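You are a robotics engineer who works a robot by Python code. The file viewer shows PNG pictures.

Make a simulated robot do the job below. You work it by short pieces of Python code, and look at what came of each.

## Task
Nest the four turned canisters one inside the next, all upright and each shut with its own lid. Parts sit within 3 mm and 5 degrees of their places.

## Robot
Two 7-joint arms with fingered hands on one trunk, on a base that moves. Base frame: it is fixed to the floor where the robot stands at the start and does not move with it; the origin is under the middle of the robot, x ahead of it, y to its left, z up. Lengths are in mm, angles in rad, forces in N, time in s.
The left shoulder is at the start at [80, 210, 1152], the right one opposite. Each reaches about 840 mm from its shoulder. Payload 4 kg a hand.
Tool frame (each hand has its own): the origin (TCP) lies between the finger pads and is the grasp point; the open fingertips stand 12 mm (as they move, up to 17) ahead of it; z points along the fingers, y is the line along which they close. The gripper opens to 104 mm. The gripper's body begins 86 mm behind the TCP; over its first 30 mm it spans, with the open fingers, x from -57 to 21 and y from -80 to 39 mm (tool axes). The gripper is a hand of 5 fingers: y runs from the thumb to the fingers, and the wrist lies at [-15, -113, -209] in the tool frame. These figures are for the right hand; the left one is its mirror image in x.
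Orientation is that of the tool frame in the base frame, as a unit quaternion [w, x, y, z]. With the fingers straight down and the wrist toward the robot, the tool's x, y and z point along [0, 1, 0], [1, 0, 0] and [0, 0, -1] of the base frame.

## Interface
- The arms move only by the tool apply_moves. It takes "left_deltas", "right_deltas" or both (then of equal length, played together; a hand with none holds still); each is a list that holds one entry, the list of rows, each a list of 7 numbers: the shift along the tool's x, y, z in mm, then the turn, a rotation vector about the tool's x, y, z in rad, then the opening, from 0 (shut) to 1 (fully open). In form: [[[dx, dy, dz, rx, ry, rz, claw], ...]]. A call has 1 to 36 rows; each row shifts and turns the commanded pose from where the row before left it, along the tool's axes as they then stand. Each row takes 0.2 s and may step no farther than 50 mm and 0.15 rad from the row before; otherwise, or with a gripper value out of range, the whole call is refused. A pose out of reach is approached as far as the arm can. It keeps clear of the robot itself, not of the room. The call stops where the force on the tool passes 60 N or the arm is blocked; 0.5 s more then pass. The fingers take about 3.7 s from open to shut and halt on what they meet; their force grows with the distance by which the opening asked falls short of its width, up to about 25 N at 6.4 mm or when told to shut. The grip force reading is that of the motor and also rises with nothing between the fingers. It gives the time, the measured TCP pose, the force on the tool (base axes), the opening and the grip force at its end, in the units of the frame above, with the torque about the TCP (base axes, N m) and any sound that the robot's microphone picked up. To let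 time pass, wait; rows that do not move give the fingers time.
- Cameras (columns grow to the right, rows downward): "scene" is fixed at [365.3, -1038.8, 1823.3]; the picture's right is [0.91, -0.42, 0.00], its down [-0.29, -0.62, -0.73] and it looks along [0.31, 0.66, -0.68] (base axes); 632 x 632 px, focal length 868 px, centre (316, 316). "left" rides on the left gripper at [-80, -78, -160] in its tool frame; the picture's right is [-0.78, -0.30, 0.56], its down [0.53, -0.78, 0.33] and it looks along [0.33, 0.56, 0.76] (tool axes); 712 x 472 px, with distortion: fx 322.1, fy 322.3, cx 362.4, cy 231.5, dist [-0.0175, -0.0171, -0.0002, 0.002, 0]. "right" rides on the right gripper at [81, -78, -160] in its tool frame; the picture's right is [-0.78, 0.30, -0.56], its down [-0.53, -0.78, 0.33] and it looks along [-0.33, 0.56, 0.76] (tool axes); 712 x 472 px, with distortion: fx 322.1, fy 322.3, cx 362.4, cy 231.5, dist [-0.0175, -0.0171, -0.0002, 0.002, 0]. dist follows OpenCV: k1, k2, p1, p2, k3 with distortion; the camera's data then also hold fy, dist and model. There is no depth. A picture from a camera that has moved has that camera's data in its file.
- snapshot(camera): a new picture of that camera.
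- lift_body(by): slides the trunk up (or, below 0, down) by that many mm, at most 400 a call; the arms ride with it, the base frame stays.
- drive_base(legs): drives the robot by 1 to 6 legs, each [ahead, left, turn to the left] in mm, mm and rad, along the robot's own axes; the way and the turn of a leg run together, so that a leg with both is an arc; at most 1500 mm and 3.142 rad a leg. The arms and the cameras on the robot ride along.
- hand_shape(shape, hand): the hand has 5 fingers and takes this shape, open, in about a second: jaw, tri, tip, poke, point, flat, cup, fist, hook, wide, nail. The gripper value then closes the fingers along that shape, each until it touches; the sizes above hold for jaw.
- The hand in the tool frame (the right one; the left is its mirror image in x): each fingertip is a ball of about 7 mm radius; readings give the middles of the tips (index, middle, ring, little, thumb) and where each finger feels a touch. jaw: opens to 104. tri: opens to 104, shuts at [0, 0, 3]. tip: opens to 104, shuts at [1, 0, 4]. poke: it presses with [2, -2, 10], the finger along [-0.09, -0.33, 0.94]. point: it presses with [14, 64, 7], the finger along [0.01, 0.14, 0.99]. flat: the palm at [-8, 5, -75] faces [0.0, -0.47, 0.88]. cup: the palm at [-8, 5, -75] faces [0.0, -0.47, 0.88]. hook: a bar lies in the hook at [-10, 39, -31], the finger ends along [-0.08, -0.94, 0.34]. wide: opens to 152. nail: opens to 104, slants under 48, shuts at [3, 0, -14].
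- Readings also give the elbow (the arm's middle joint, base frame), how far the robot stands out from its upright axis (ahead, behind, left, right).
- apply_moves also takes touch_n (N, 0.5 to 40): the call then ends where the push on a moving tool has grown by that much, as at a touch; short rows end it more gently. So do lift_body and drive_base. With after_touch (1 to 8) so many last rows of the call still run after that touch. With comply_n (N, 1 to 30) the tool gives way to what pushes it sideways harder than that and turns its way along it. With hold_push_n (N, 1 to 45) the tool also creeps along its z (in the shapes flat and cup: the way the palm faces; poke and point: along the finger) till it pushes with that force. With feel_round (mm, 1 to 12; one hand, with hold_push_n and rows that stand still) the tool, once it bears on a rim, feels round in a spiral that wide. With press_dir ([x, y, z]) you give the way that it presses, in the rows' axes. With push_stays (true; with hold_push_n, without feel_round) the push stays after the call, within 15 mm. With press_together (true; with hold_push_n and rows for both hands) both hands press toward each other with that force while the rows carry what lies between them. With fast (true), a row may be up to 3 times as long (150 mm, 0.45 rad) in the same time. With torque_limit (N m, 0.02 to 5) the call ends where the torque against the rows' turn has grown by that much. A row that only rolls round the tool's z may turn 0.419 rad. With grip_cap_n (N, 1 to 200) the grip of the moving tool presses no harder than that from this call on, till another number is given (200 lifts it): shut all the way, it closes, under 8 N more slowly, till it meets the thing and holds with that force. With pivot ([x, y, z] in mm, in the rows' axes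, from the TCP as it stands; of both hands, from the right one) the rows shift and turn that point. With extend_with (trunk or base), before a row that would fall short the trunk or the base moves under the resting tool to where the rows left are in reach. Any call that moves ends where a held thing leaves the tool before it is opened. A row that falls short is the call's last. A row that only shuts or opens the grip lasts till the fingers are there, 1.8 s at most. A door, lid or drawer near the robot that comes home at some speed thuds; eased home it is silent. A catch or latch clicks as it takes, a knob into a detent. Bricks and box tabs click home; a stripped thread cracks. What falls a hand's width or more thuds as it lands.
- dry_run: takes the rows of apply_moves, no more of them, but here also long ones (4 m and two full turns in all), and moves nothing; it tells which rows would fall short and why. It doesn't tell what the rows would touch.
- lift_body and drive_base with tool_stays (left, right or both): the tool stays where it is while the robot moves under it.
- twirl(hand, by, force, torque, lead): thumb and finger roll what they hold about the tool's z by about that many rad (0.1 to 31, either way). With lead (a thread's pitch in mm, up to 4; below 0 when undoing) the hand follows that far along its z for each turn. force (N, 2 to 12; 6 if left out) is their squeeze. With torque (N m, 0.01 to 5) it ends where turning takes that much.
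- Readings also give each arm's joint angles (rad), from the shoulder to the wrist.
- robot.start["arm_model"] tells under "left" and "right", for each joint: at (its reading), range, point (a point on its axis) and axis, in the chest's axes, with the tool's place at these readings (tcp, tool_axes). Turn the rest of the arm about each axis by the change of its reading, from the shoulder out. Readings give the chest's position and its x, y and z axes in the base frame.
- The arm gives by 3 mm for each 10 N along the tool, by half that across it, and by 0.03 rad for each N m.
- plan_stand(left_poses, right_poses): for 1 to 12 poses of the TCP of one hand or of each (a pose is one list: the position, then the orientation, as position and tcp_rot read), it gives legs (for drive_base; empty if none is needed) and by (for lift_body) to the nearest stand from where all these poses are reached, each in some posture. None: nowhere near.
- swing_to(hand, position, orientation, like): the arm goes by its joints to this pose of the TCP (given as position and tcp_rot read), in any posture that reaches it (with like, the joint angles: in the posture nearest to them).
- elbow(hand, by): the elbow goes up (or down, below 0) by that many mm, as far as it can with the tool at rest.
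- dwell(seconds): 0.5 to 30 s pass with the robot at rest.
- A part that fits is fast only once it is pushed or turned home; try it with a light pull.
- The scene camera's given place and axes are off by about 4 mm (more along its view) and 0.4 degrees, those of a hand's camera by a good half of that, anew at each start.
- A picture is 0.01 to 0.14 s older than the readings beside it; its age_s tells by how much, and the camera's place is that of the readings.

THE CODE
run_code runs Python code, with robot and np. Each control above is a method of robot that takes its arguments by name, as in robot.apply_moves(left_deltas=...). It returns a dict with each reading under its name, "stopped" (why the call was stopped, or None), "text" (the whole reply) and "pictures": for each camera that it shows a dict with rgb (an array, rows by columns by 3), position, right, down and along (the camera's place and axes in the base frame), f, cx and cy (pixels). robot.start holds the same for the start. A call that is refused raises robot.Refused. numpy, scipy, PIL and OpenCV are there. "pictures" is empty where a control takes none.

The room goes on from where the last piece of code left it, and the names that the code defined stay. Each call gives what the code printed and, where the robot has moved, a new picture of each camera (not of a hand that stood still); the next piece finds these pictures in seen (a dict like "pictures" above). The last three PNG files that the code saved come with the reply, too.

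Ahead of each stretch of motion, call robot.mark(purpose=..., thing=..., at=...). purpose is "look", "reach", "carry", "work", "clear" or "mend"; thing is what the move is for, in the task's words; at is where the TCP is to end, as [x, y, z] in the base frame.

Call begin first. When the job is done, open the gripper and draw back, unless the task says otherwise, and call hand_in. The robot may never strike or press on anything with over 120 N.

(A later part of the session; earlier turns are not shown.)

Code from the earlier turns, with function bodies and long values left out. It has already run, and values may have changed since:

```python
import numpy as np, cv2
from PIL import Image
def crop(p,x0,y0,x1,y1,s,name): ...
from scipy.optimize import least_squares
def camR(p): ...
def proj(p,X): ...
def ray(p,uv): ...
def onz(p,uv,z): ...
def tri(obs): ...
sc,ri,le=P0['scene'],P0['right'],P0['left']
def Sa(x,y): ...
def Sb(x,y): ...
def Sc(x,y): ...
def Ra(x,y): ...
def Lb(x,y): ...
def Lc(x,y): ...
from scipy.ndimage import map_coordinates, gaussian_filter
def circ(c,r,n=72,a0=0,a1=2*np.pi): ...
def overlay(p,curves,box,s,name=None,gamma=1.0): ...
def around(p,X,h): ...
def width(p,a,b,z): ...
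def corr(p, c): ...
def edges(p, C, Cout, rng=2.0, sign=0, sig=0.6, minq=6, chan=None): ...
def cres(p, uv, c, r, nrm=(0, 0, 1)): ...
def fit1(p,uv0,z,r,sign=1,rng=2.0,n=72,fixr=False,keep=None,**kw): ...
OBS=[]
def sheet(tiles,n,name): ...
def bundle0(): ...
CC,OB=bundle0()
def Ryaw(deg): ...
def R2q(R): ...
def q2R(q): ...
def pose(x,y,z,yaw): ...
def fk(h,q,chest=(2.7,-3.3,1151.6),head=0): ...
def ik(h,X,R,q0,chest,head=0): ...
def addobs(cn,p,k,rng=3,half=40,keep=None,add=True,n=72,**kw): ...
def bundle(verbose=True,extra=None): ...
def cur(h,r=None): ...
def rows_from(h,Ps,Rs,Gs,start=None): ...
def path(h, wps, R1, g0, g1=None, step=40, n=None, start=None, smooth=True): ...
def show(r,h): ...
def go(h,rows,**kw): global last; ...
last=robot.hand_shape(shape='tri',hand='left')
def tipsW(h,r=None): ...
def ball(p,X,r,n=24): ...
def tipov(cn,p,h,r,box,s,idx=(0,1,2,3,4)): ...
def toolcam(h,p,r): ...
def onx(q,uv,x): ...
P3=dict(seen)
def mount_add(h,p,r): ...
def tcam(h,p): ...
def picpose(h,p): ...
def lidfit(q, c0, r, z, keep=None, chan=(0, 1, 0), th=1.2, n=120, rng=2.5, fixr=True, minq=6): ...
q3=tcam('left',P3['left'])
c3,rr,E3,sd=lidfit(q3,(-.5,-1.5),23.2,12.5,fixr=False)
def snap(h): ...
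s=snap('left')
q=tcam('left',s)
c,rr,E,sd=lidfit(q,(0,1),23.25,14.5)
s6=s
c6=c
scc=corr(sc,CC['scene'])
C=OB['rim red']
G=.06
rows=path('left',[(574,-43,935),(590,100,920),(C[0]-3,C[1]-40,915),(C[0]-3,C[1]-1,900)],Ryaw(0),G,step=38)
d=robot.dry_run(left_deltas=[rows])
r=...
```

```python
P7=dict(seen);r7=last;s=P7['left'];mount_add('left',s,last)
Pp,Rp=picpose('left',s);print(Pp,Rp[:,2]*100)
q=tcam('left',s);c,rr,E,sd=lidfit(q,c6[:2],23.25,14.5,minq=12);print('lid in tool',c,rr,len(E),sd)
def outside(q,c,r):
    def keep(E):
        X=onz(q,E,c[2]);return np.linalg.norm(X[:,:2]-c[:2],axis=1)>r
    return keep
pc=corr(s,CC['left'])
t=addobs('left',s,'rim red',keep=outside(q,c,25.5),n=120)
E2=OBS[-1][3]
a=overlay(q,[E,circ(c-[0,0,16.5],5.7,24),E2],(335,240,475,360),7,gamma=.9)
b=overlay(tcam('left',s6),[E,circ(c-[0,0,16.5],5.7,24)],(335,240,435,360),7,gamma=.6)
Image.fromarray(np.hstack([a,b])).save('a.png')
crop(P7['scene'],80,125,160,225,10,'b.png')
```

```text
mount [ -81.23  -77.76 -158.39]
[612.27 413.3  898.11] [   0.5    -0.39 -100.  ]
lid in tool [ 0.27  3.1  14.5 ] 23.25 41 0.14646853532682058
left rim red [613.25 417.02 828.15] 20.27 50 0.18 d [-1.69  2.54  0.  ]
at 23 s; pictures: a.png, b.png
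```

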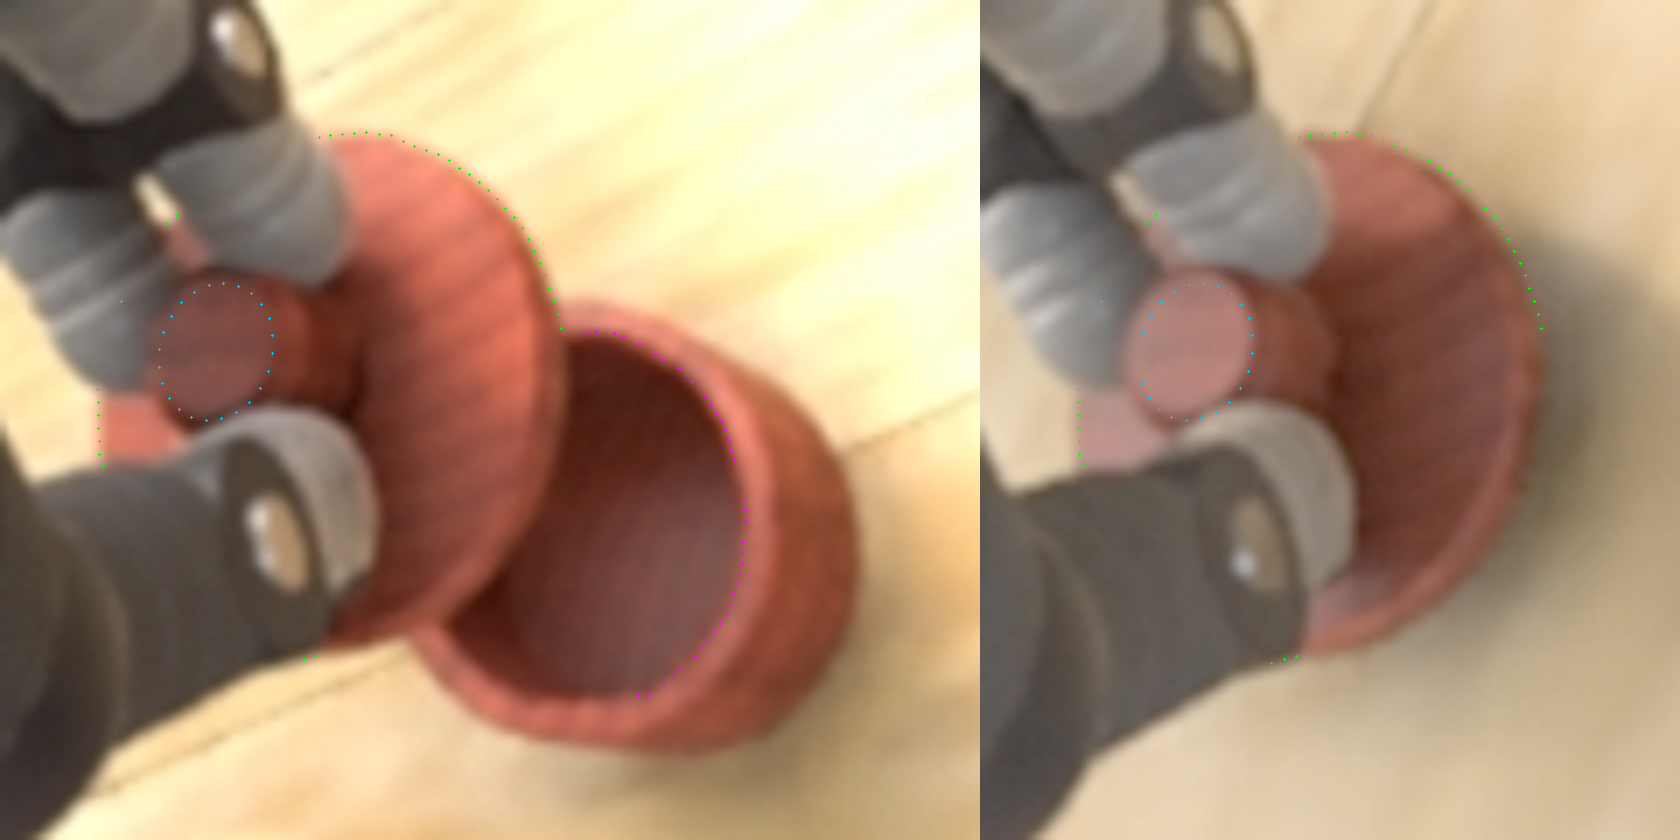

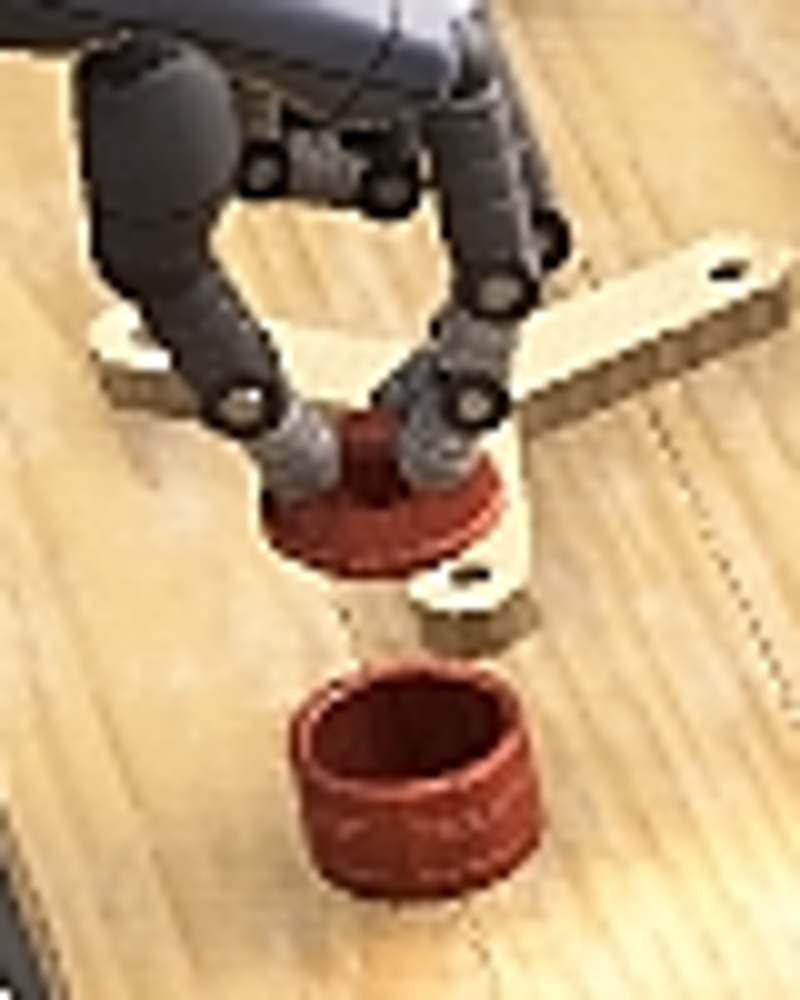

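```python
OBS.pop()
from scipy.spatial import ConvexHull
def hull(p,circles,n=180):
    uv=np.vstack([proj(p,C) for C in circles]);return uv[ConvexHull(uv).vertices]
def hres(H,E):
    t=np.roll(H,-1,0)-H;n=np.c_[t[:,1],-t[:,0]];n/=np.linalg.norm(n,axis=1)[:,None]
    return (E@n.T-(H*n).sum(1)).max(1)
def hsample(H,d=1.5):
    Hc=np.vstack([H,H[:1]]);s=np.r_[0,np.cumsum(np.linalg.norm(np.diff(Hc,axis=0),axis=1))];u=np.arange(0,s[-1],d)
    return np.c_[np.interp(u,s,Hc[:,0]),np.interp(u,s,Hc[:,1])]
from scipy.ndimage import spline_filter
def edges2(p,uv,rng=2.,chan=None,minq=6,sig=.5):
    im=gaussian_filter(p['rgb'].astype(float),(sig,sig,0));sp=[spline_filter(im[...,k],3) for k in range(3)]
    t=np.roll(uv,-1,0)-np.roll(uv,1,0);n=np.c_[t[:,1],-t[:,0]];n/=np.linalg.norm(n,axis=1)[:,None]
    n*=np.sign(((uv-uv.mean(0))*n).sum(1))[:,None]
    s=np.arange(-rng,rng+.01,.1);out=[];H,W=im.shape[:2]
    for a,b in zip(uv,n):
        q=a+s[:,None]*b
        if q.min()<1 or q[:,0].max()>W-2 or q[:,1].max()>H-2: continue
        v=np.stack([map_coordinates(sp[k],[q[:,1],q[:,0]],order=3,prefilter=False) for k in range(3)],1)
        g=np.gradient(v,.1,axis=0);g=g@np.array(chan,float) if chan is not None else np.linalg.norm(g,axis=1)/3**.5
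        j=g.argmax()
        if 0<j<len(s)-1 and g[j]>minq: out.append(q[j])
    return np.array(out)
def canC(x,y,r,zt,zb): return [circ([x,y,zt-.7],r,180),circ([x,y,zt],r-.7,180),circ([x,y,zb+1],r,180)]
def canfit(p,v0,free,keep=None,chan=None,minq=8,rng=4):
    v=np.array(v0,float);free=list(free)
    for it in range(3):
        E=edges2(p,hsample(hull(p,canC(*v))),rng if it==0 else 1.5,chan,minq)
        if keep is not None: E=E[keep(E)]
        def res(w):
            u=v.copy();u[free]=w;return hres(hull(p,canC(*u)),E)
        f=least_squares(res,v[free],loss='cauchy',f_scale=.3,diff_step=1e-5);v[free]=f.x
    ok=abs(f.fun)<.7;print('can',v,ok.sum(),f.fun[ok].std().round(2));return v,E[ok]
v,Ec=canfit(pc,[613.5,415.5,23.25,828.15,800],[0,1,2,4],keep=outside(q,c,25.5),chan=(0,1,0),minq=12)
scc=corr(P7['scene'],CC['scene']);v2,Es=canfit(scc,[614.5,414.5,23.25,828.15,800],[0,1,2,4],chan=(0,1,0),rng=2)
c,rr,E,sd=lidfit(q,c6[:2],23.0,14.1,minq=12,fixr=False);print('lid in tool',c,rr,len(E),sd,'world',Pp+Rp@c)
Lw=Pp+Rp@c
c2,rr2,E2,sd=lidfit(scc,Lw[:2],v2[2],Lw[2],keep=lambda E:E[:,1]>173.5);print('scene lid',c2,len(E2),sd)
a=overlay(q,[E,Ec],(335,240,475,360),7)
b=overlay(scc,[E2,Es],(95,155,150,225),12)
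Image.fromarray(np.hstack([a,b])).save('a.png')
```

```text
can [613.78 417.01  23.33 828.15 799.99] 95 0.19
can [613.91 412.33  23.17 828.15 803.16] 48 0.25
lid in tool [ 0.02  3.15 14.1 ] 22.994613382504568 47 0.16783864584023978 world [615.5  413.25 884.02]
scene lid [616.69 407.67 884.02] 39 0.21315912954122834
at 23 s; pictures: a.png
```

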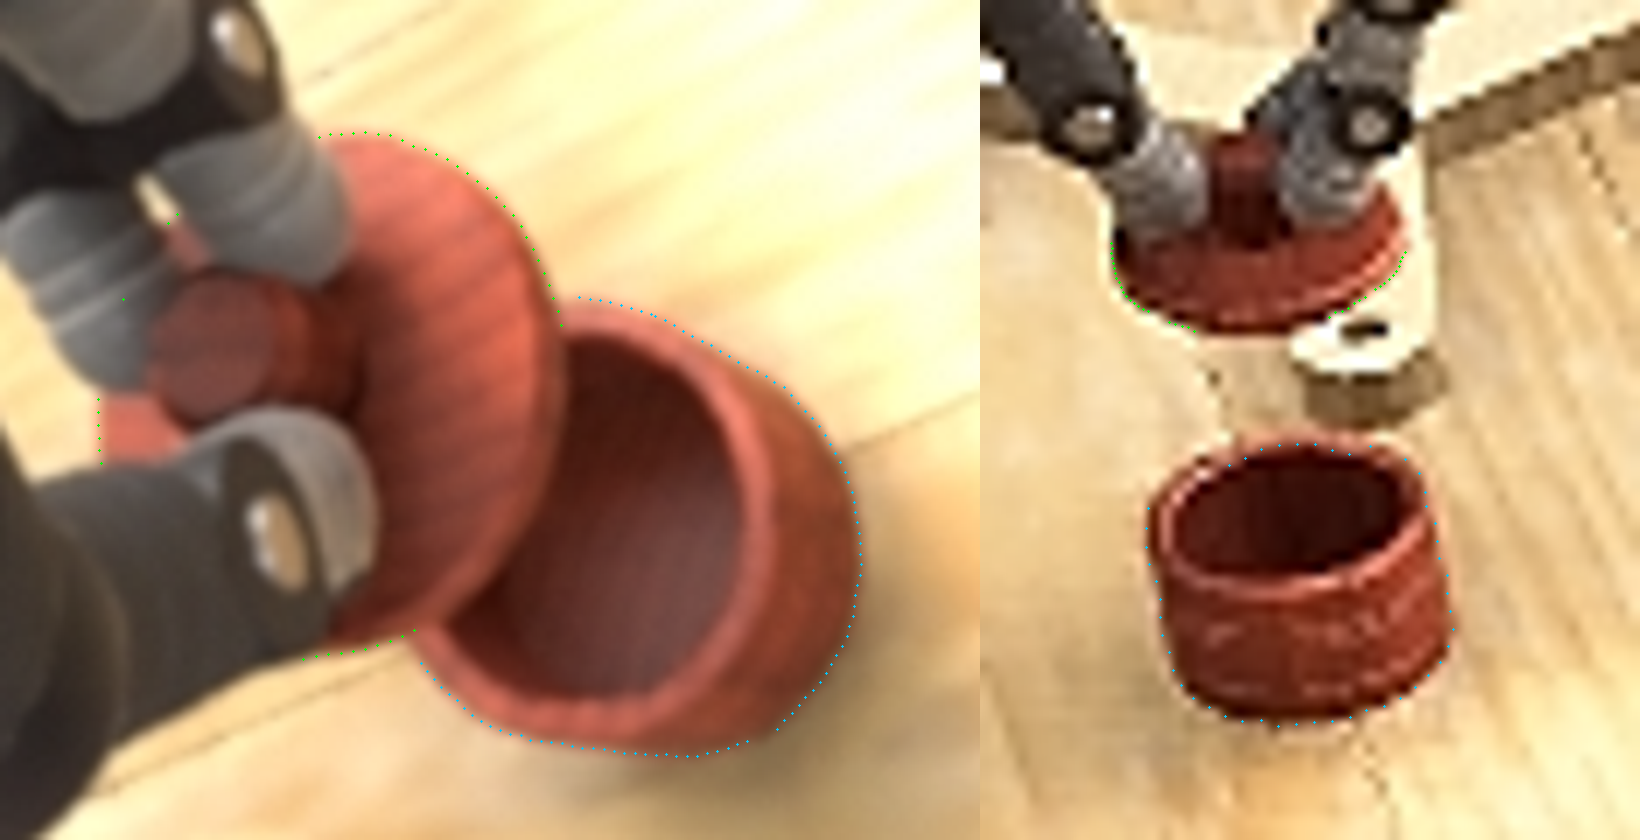

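```python
def rel(h,d,yaw,g,n=None,step=20,first=False,**kw):
    # shift by d (base axes) and level the tool; with first, the sideways part comes early
    P,R=cur(h);d=np.array(d,float)
    wps=[P+d*[1,1,.5],P+d] if first else [P+d]
    return go(h,path(h,wps,None if yaw is None else Ryaw(yaw),g,n=n,step=step),**kw)
r=rel('left',(-2,4,857-898.3),0,G,n=6,first=True)
s=snap('left');Pp,Rp=picpose('left',s);print(Pp,Rp[:,2]*100)
q=tcam('left',s);pc=corr(s,CC['left']);cL=c.copy()
v,Ec=canfit(pc,[613.8,417,23.3,828.15,800],[0,1],keep=outside(q,cL,25.5),chan=(0,1,0),minq=12)
print('lid world',Pp+Rp@cL,'offset',v[:2]-(Pp+Rp@cL)[:2])
ss=robot.snapshot(camera='scene')['pictures']['scene'];scc=corr(ss,CC['scene'])
a=overlay(pc,[E,Ec,circ([v[0],v[1],828.15],19.6)],(335,240,475,360),7)
b=overlay(scc,[],(95,155,150,225),12)
Image.fromarray(np.hstack([a,b])).save('a.png')
```

```text
stopped: None t 24.4
  position [610.4, 417.5, 856.8]
  wrist_force [-0.2, 0.2, -0.2]
  torque [-0.04, -0.01, -0.03]
  gripper_width 8.4
  finger_force 5.9
  fingertips [[-9.2, 12.0, 3.9], [8.4, 9.7, 4.1], [24.6, -4.0, -65.2], [35.9, -6.4, -69.2], [0.1, -12.0, 2.8]]
  joint angles [-0.052, 0.312, 1.141, 1.929, 0.29, -1.749, -1.012]
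  elbow [411.4, 190.9, 913.7]
  tool z [  -0.42    0.14 -100.  ] % yaw 0.3
  * left_touch [[-5.7, 8.1, 4.0], [3.7, 7.3, 4.0], None, None, [-0.8, -5.8, 2.9]]
  * left joints allow a turn about the tool's z of [0.524, -4.363]
mount [ -81.64  -76.74 -158.39]
[610.62 416.6  855.99] [  -0.51   -0.05 -100.  ]
can [613.95 414.95  23.3  828.15 800.  ] 69 0.23
lid world [613.7  416.62 841.88] offset [ 0.25 -1.68]
at 24 s; pictures: scene, left, a.png
```

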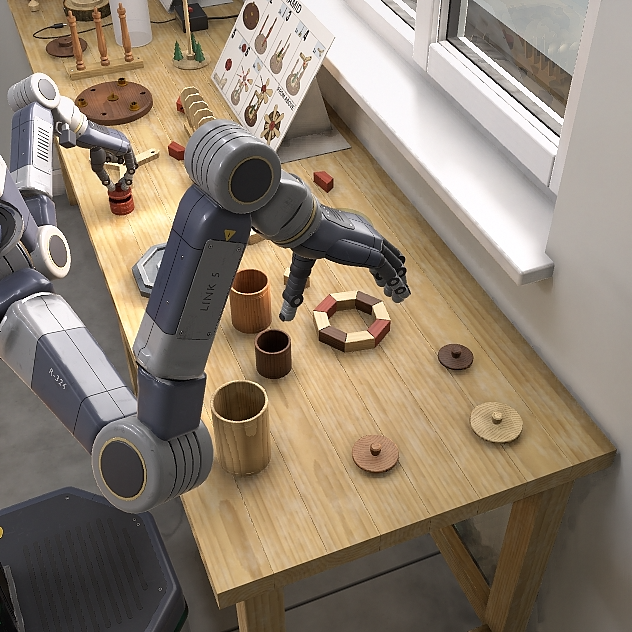

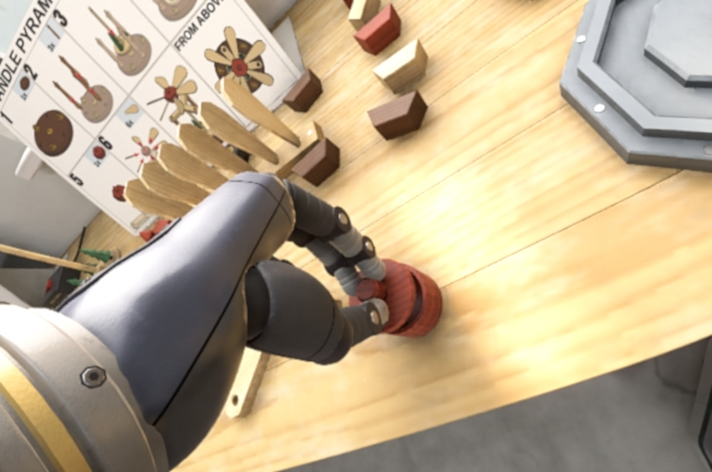

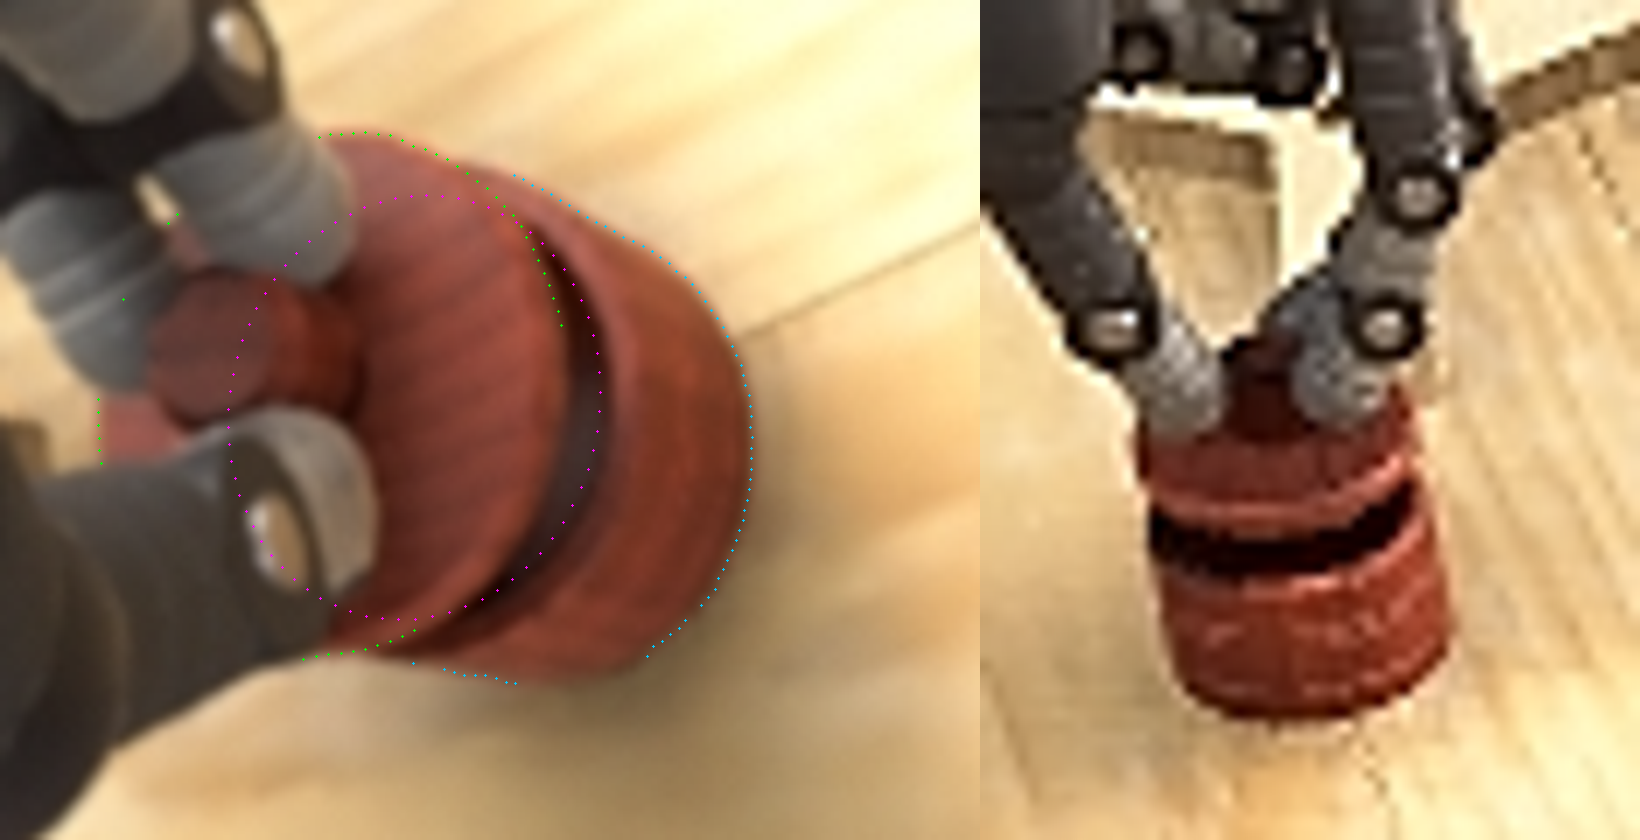

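```python
s8=s
def trow(h,d,g): return [*map(float,cur(h)[1].T@np.array(d,float)),0,0,0,g]
r=go('left',[trow('left',(.1,-1.6,-1),G)]+[[0,0,1.2,0,0,0,G]]*14,touch_n=3)
def look(h,box=None,sbox=None,curves=[],gamma=.8):
    global s,ss,Pp,Rp,q,pc,scc
    s=snap(h);Pp,Rp=picpose(h,s);print('pic pose',Pp,Rp[:,2]*100);q=tcam(h,s);pc=corr(s,CC[h])
    ss=robot.snapshot(camera='scene')['pictures']['scene'];scc=corr(ss,CC['scene'])
    box=box or ((335,240,475,360) if h=='left' else (250,240,400,380))
    a=overlay(q,curves,box,840//(box[3]-box[1]),gamma=gamma)
    sbox=sbox or around(scc,Pp-[0,0,15],35);b=overlay(scc,[],sbox,840//(sbox[3]-sbox[1]),gamma=gamma)
    n=min(len(a),len(b));Image.fromarray(np.hstack([a[:n],b[:n]])).save('a.png')
look('left',curves=[E])
```

```text
stopped: stopped in row 11 (left hand): the force on the tool changed by as much as was asked; the commanded pose now lies on the row's line, as far along as the tool got t 27.1
  position [610.0, 415.9, 848.0]
  wrist_force [0.0, 0.5, 2.2]
  torque [-0.01, -0.02, 0.01]
  gripper_width 8.4
  finger_force 8.8
  fingertips [[-9.2, 12.0, 3.9], [8.4, 9.7, 4.1], [24.4, -4.7, -65.3], [36.0, -5.9, -70.8], [-1.0, -12.6, 3.0]]
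  joint angles [-0.084, 0.271, 1.157, 1.916, 0.319, -1.703, -0.998]
  elbow [400.7, 186.2, 912.1]
  tool z [  -0.42    0.14 -100.  ] % yaw 0.3
  * left_touch [[-5.9, 7.7, 4.6], [4.2, 7.2, 3.6], None, None, [-1.7, -6.1, 2.6]]
  * left joints allow a turn about the tool's z of [0.524, -4.363]
  * stopped in row 11 (left hand) the force on the tool changed by as much as was asked; the commanded pose now lies on the row's line, as far along as the tool got
mount [ -81.54  -78.63 -157.68]
pic pose [609.08 414.94 846.81] [  -0.18   -0.14 -100.  ]
at 27 s; pictures: scene, left, a.png
```

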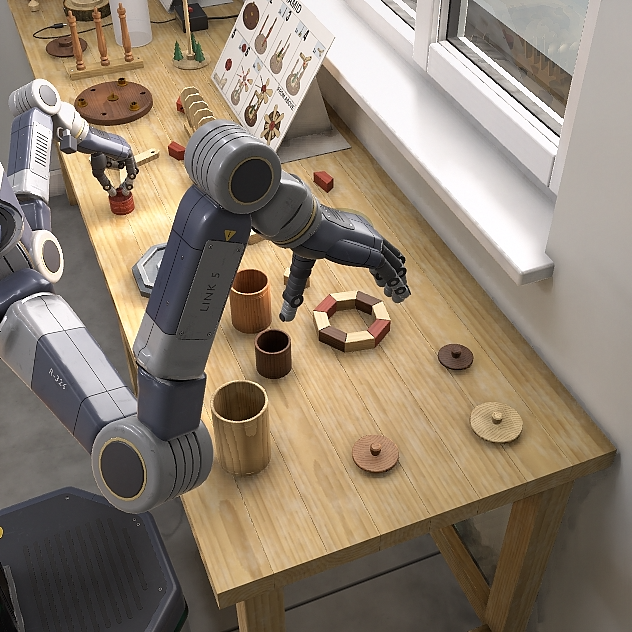

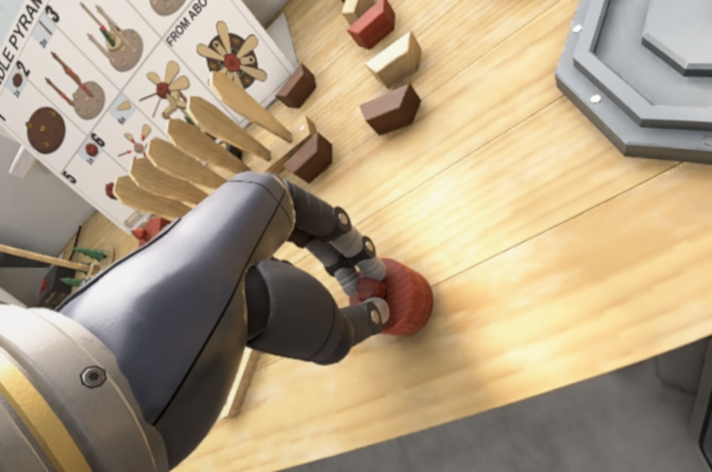

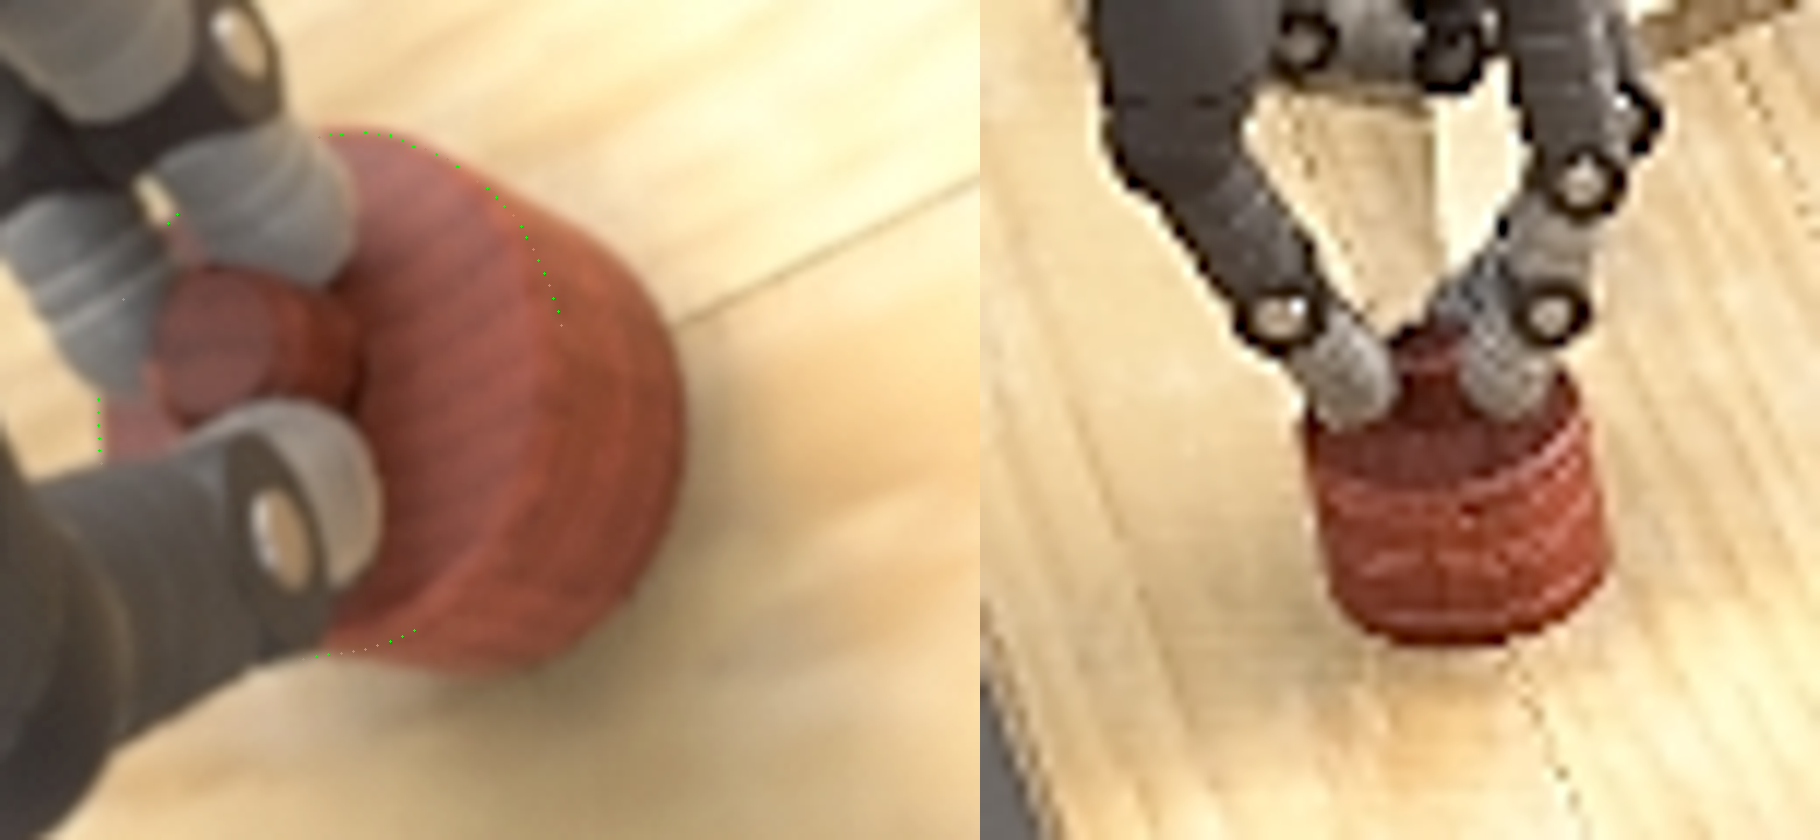

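```python
s9=s;ss9=ss
robot.mark(purpose="work",thing="lid of the smallest (red) canister",at=[610,415,841])
r=go('left',[[0,0,1.0,0,0,0,G]]*14,touch_n=15);print([l for l in r['text'].split('\n') if 'sound' in l or 'click' in l or 'heard' in l])
look('left',curves=[E],sbox=(85,160,155,230))
```

```text
stopped: stopped in row 12 (left hand): the force on the tool changed by as much as was asked; the commanded pose now lies on the row's line, as far along as the tool got t 30.1
  position [611.2, 415.4, 844.4]
  wrist_force [-0.6, 0.2, 2.1]
  torque [-0.01, -0.01, -0.02]
  gripper_width 9.8
  finger_force 10.2
  fingertips [[-8.9, 11.0, 3.4], [9.2, 9.1, 2.9], [24.4, -4.7, -65.3], [36.0, -5.9, -70.8], [-0.6, -10.3, 1.8]]
  joint angles [-0.094, 0.255, 1.157, 1.913, 0.332, -1.681, -0.991]
  elbow [394.5, 186.6, 911.4]
  tool z [   0.42    0.43 -100.  ] % yaw 0.3
  * left_touch [[-5.6, 7.8, 3.9], [4.6, 5.9, 2.6], None, None, [-1.0, -6.0, 1.7]]
  * left joints allow a turn about the tool's z of [0.524, -4.363]
  * heard snap
  * stopped in row 12 (left hand) the force on the tool changed by as much as was asked; the commanded pose now lies on the row's line, as far along as the tool got
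['heard: snap']
mount [ -81.5   -76.09 -158.47]
pic pose [611.75 414.94 843.78] [   0.2     0.27 -100.  ]
at 30 s; pictures: scene, a.png
```

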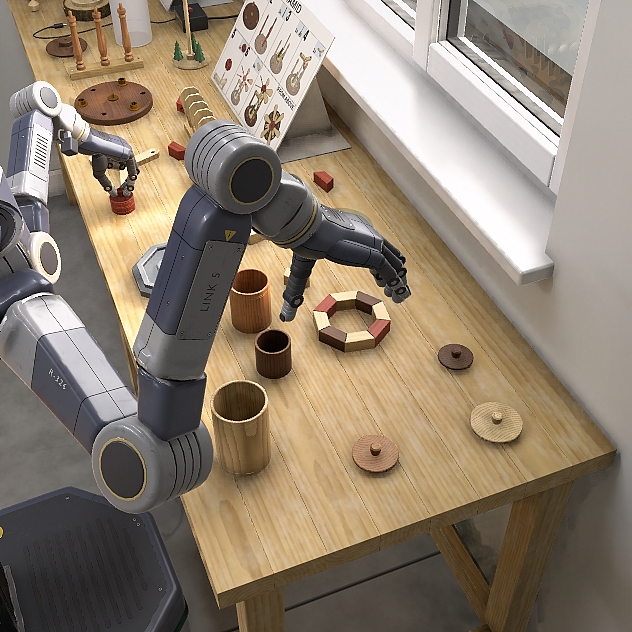

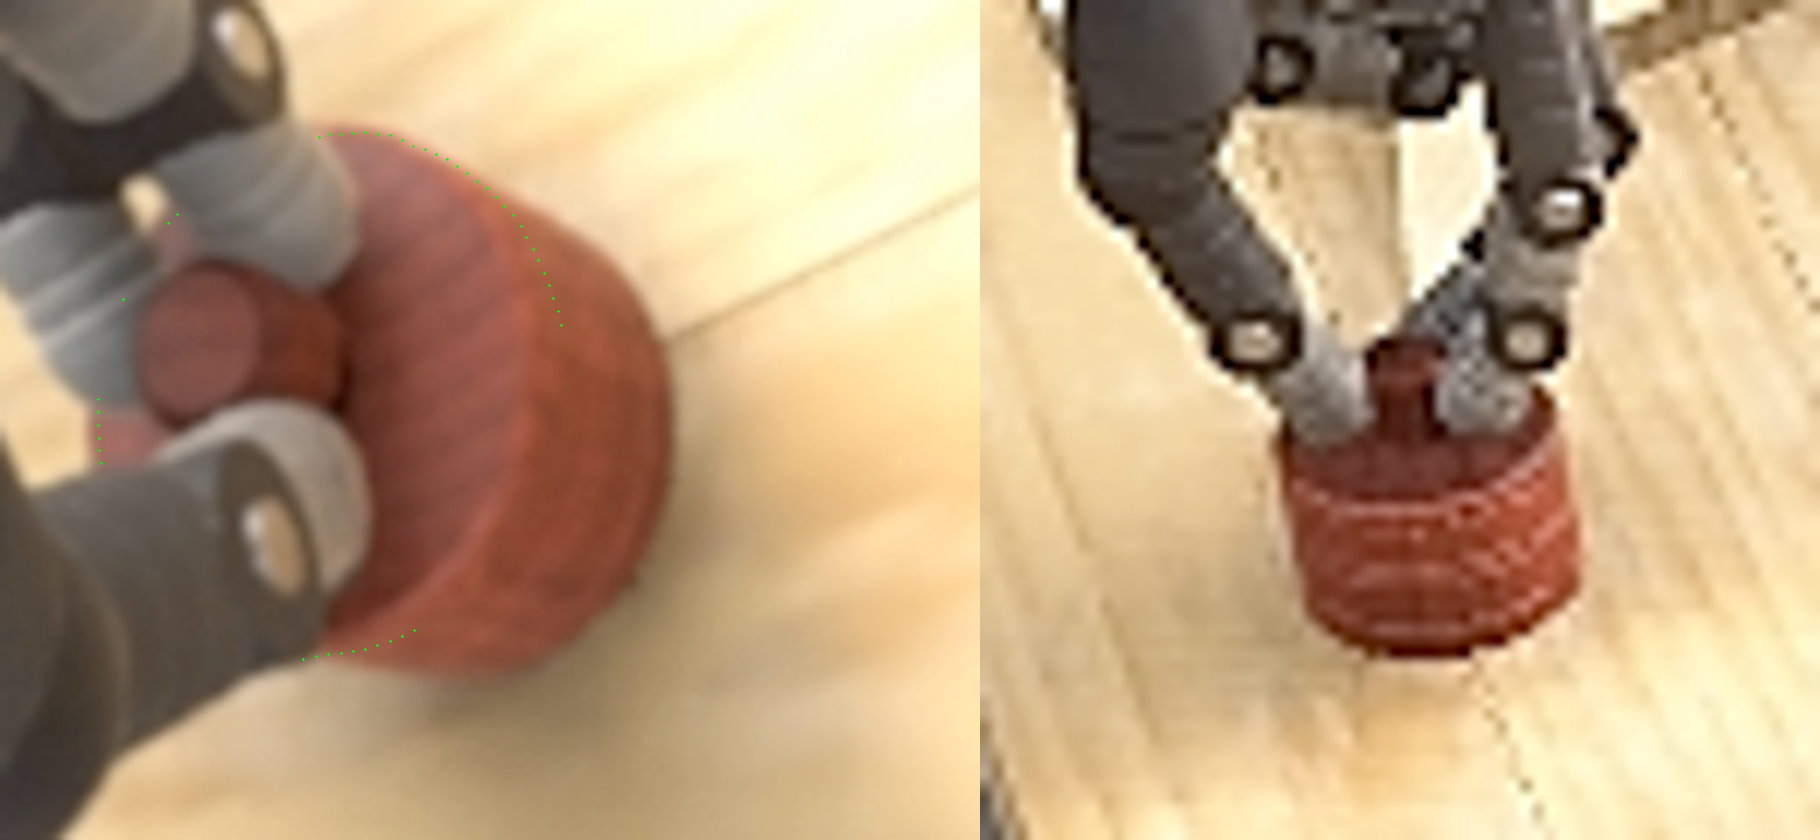

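```python
s10=s;q10=q
v10,Ec=canfit(q,[0,3,23.2,12.5,42],[0,1,4],chan=(0,1,0),minq=12,keep=lambda E:E[:,0]>385)
robot.mark(purpose="work",thing="smallest (red) canister, light pull on its lid",at=[611,415,856])
r=go('left',[[0,0,-3,0,0,0,G],[0,0,-4,0,0,0,G],[0,0,-5,0,0,0,G]])
look('left',curves=[Ec],sbox=(85,160,155,230))
```

```text
can [ 0.85  4.17 23.2  12.5  42.16] 78 0.18
stopped: None t 31.1
  position [609.3, 415.1, 853.6]
  wrist_force [-0.4, -0.8, 0.0]
  torque [0.01, 0.02, -0.03]
  gripper_width 8.7
  finger_force 6.0
  fingertips [[-8.9, 12.0, 4.0], [8.9, 9.6, 3.6], [24.4, -4.7, -65.3], [36.0, -5.9, -70.8], [1.0, -10.7, 3.8]]
  joint angles [-0.072, 0.281, 1.143, 1.934, 0.314, -1.723, -0.995]
  elbow [405.8, 187.7, 912.2]
  tool z [   0.28    0.57 -100.  ] % yaw 0.3
  * left_touch [[-5.5, 7.8, 3.9], [5.4, 7.7, 3.7], None, None, [-0.1, -5.9, 3.0]]
  * left joints allow a turn about the tool's z of [0.524, -4.363]
mount [ -80.17  -76.21 -159.87]
pic pose [609.97 415.77 854.39] [   0.2    0.4 -100. ]
at 31 s; pictures: scene, left, a.png
```

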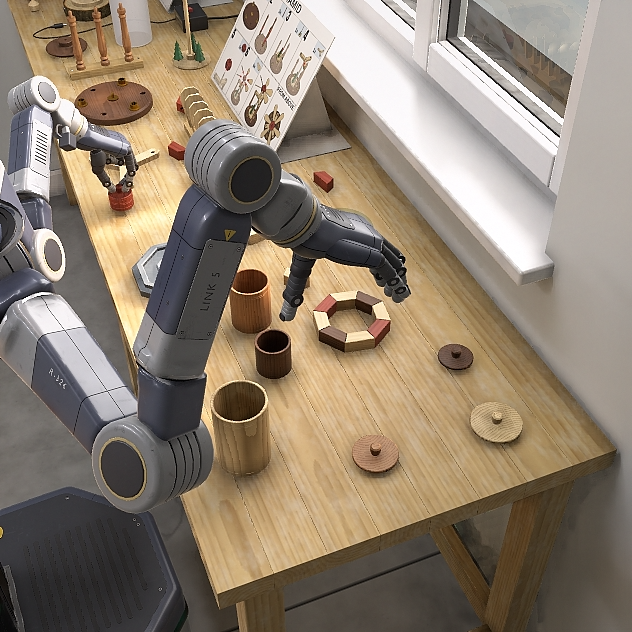

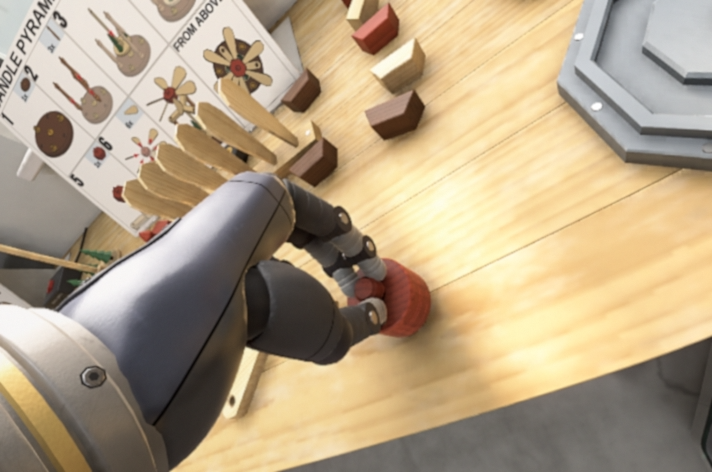

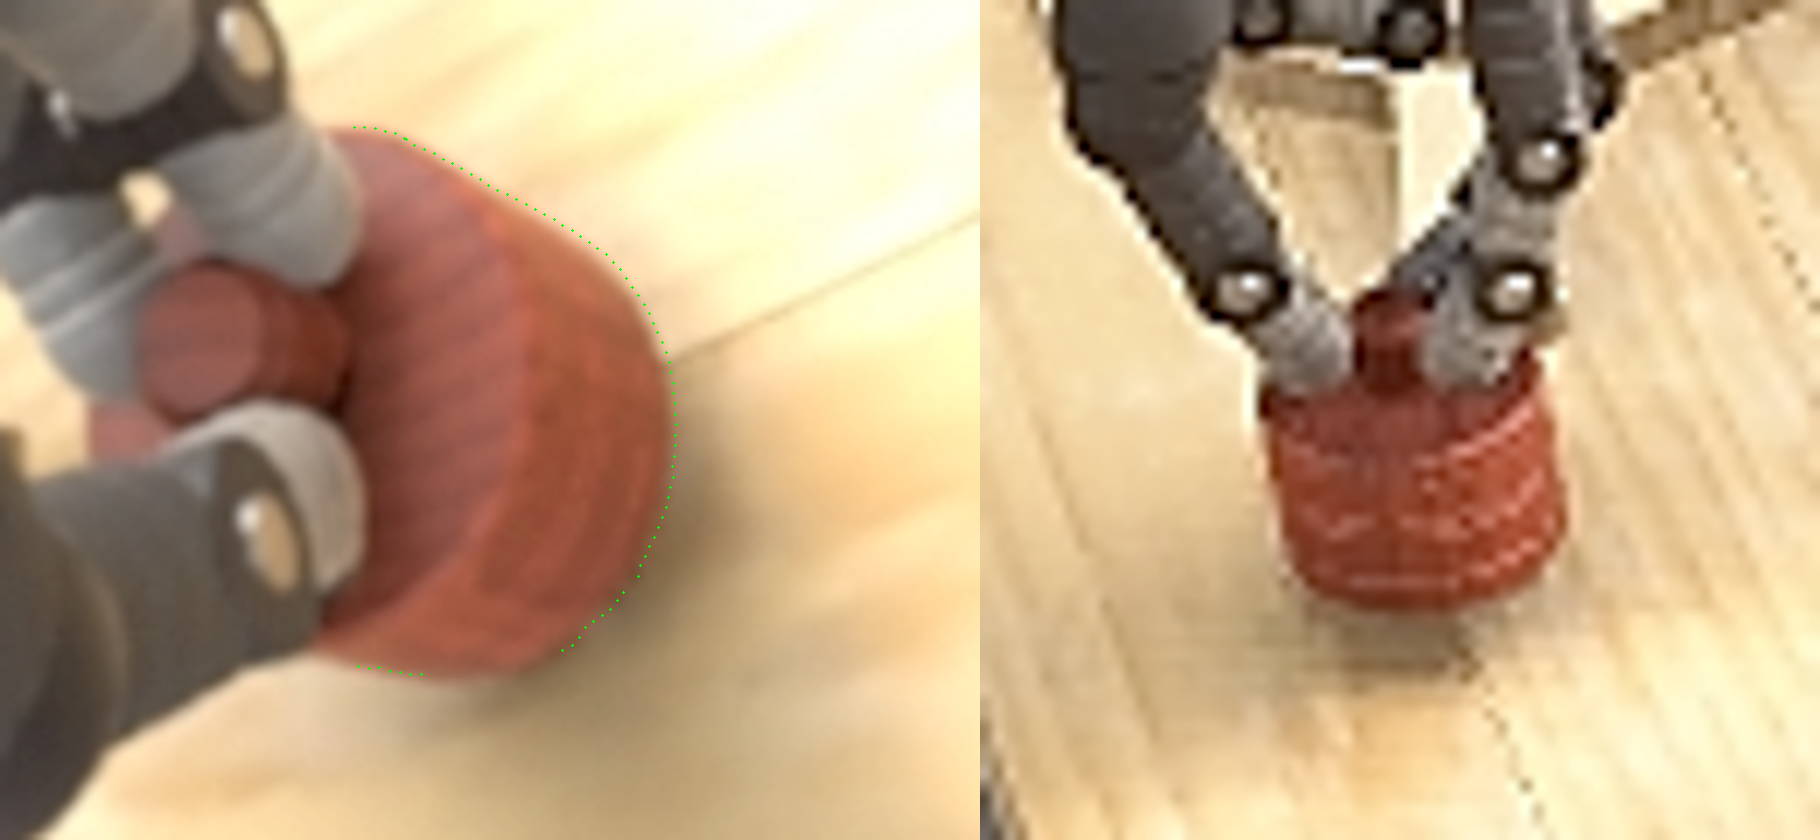

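```python
C=OB['rim dark'];tgt=np.array([C[0],C[1],945])-Ryaw(-35)@np.array([1,3.7,0])
robot.mark(purpose="carry",thing="shut smallest (red) canister into the dark canister",at=[float(tgt[0]),float(tgt[1]),850])
rows=path('left',[(610,415,985),(650,200,985),(tgt[0]-8,tgt[1]+25,980),tgt],Ryaw(-35),G,step=36)
d=robot.dry_run(left_deltas=[rows]);print(len(rows),d['text'])
if 'every row is in reach' in d['text']: r=go('left',rows)
look('left',curves=[Ec],box=(335,240,503,380))
sr=robot.snapshot(camera='right')['pictures']['right'];mount_add('right',sr,last)
crop(sr,0,120,140,260,6,'b.png')
```

```text
21 every row is in reach
left fingertips at the last pose, as now bent (base frame): [[718.0, -127.0, 944.0], [727.0, -112.0, 943.0], [724.0, -90.0, 1012.0], [730.0, -79.0, 1018.0], [705.0, -106.0, 945.0]]
stopped: None t 37.1
  position [713.0, -112.4, 949.2]
  wrist_force [0.6, -0.1, 0.7]
  torque [-0.02, -0.01, -0.01]
  gripper_width 9.1
  finger_force 6.8
  fingertips [[-8.9, 12.0, 4.0], [8.0, 11.0, 4.0], [24.6, -3.1, -64.9], [37.1, -5.5, -70.0], [-0.7, -11.2, 3.0]]
  joint angles [-0.14, 0.808, -0.796, 1.611, 0.349, -1.552, 0.443]
  elbow [537.9, 194.1, 983.8]
  tool z [   0.01   -0.45 -100.  ] % yaw -35.2
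  * left_touch [[-5.8, 8.1, 4.0], [4.1, 7.2, 4.2], None, None, [-0.9, -6.2, 3.0]]
  * left joints allow a turn about the tool's z of [2.443, -1.047]
mount [ -80.76  -75.17 -158.01]
pic pose [ 714.2  -112.93  948.17] [  -0.23   -0.28 -100.  ]
mount [  81.04  -77.84 -158.46]
at 37 s; pictures: scene, left, a.png, b.png
```

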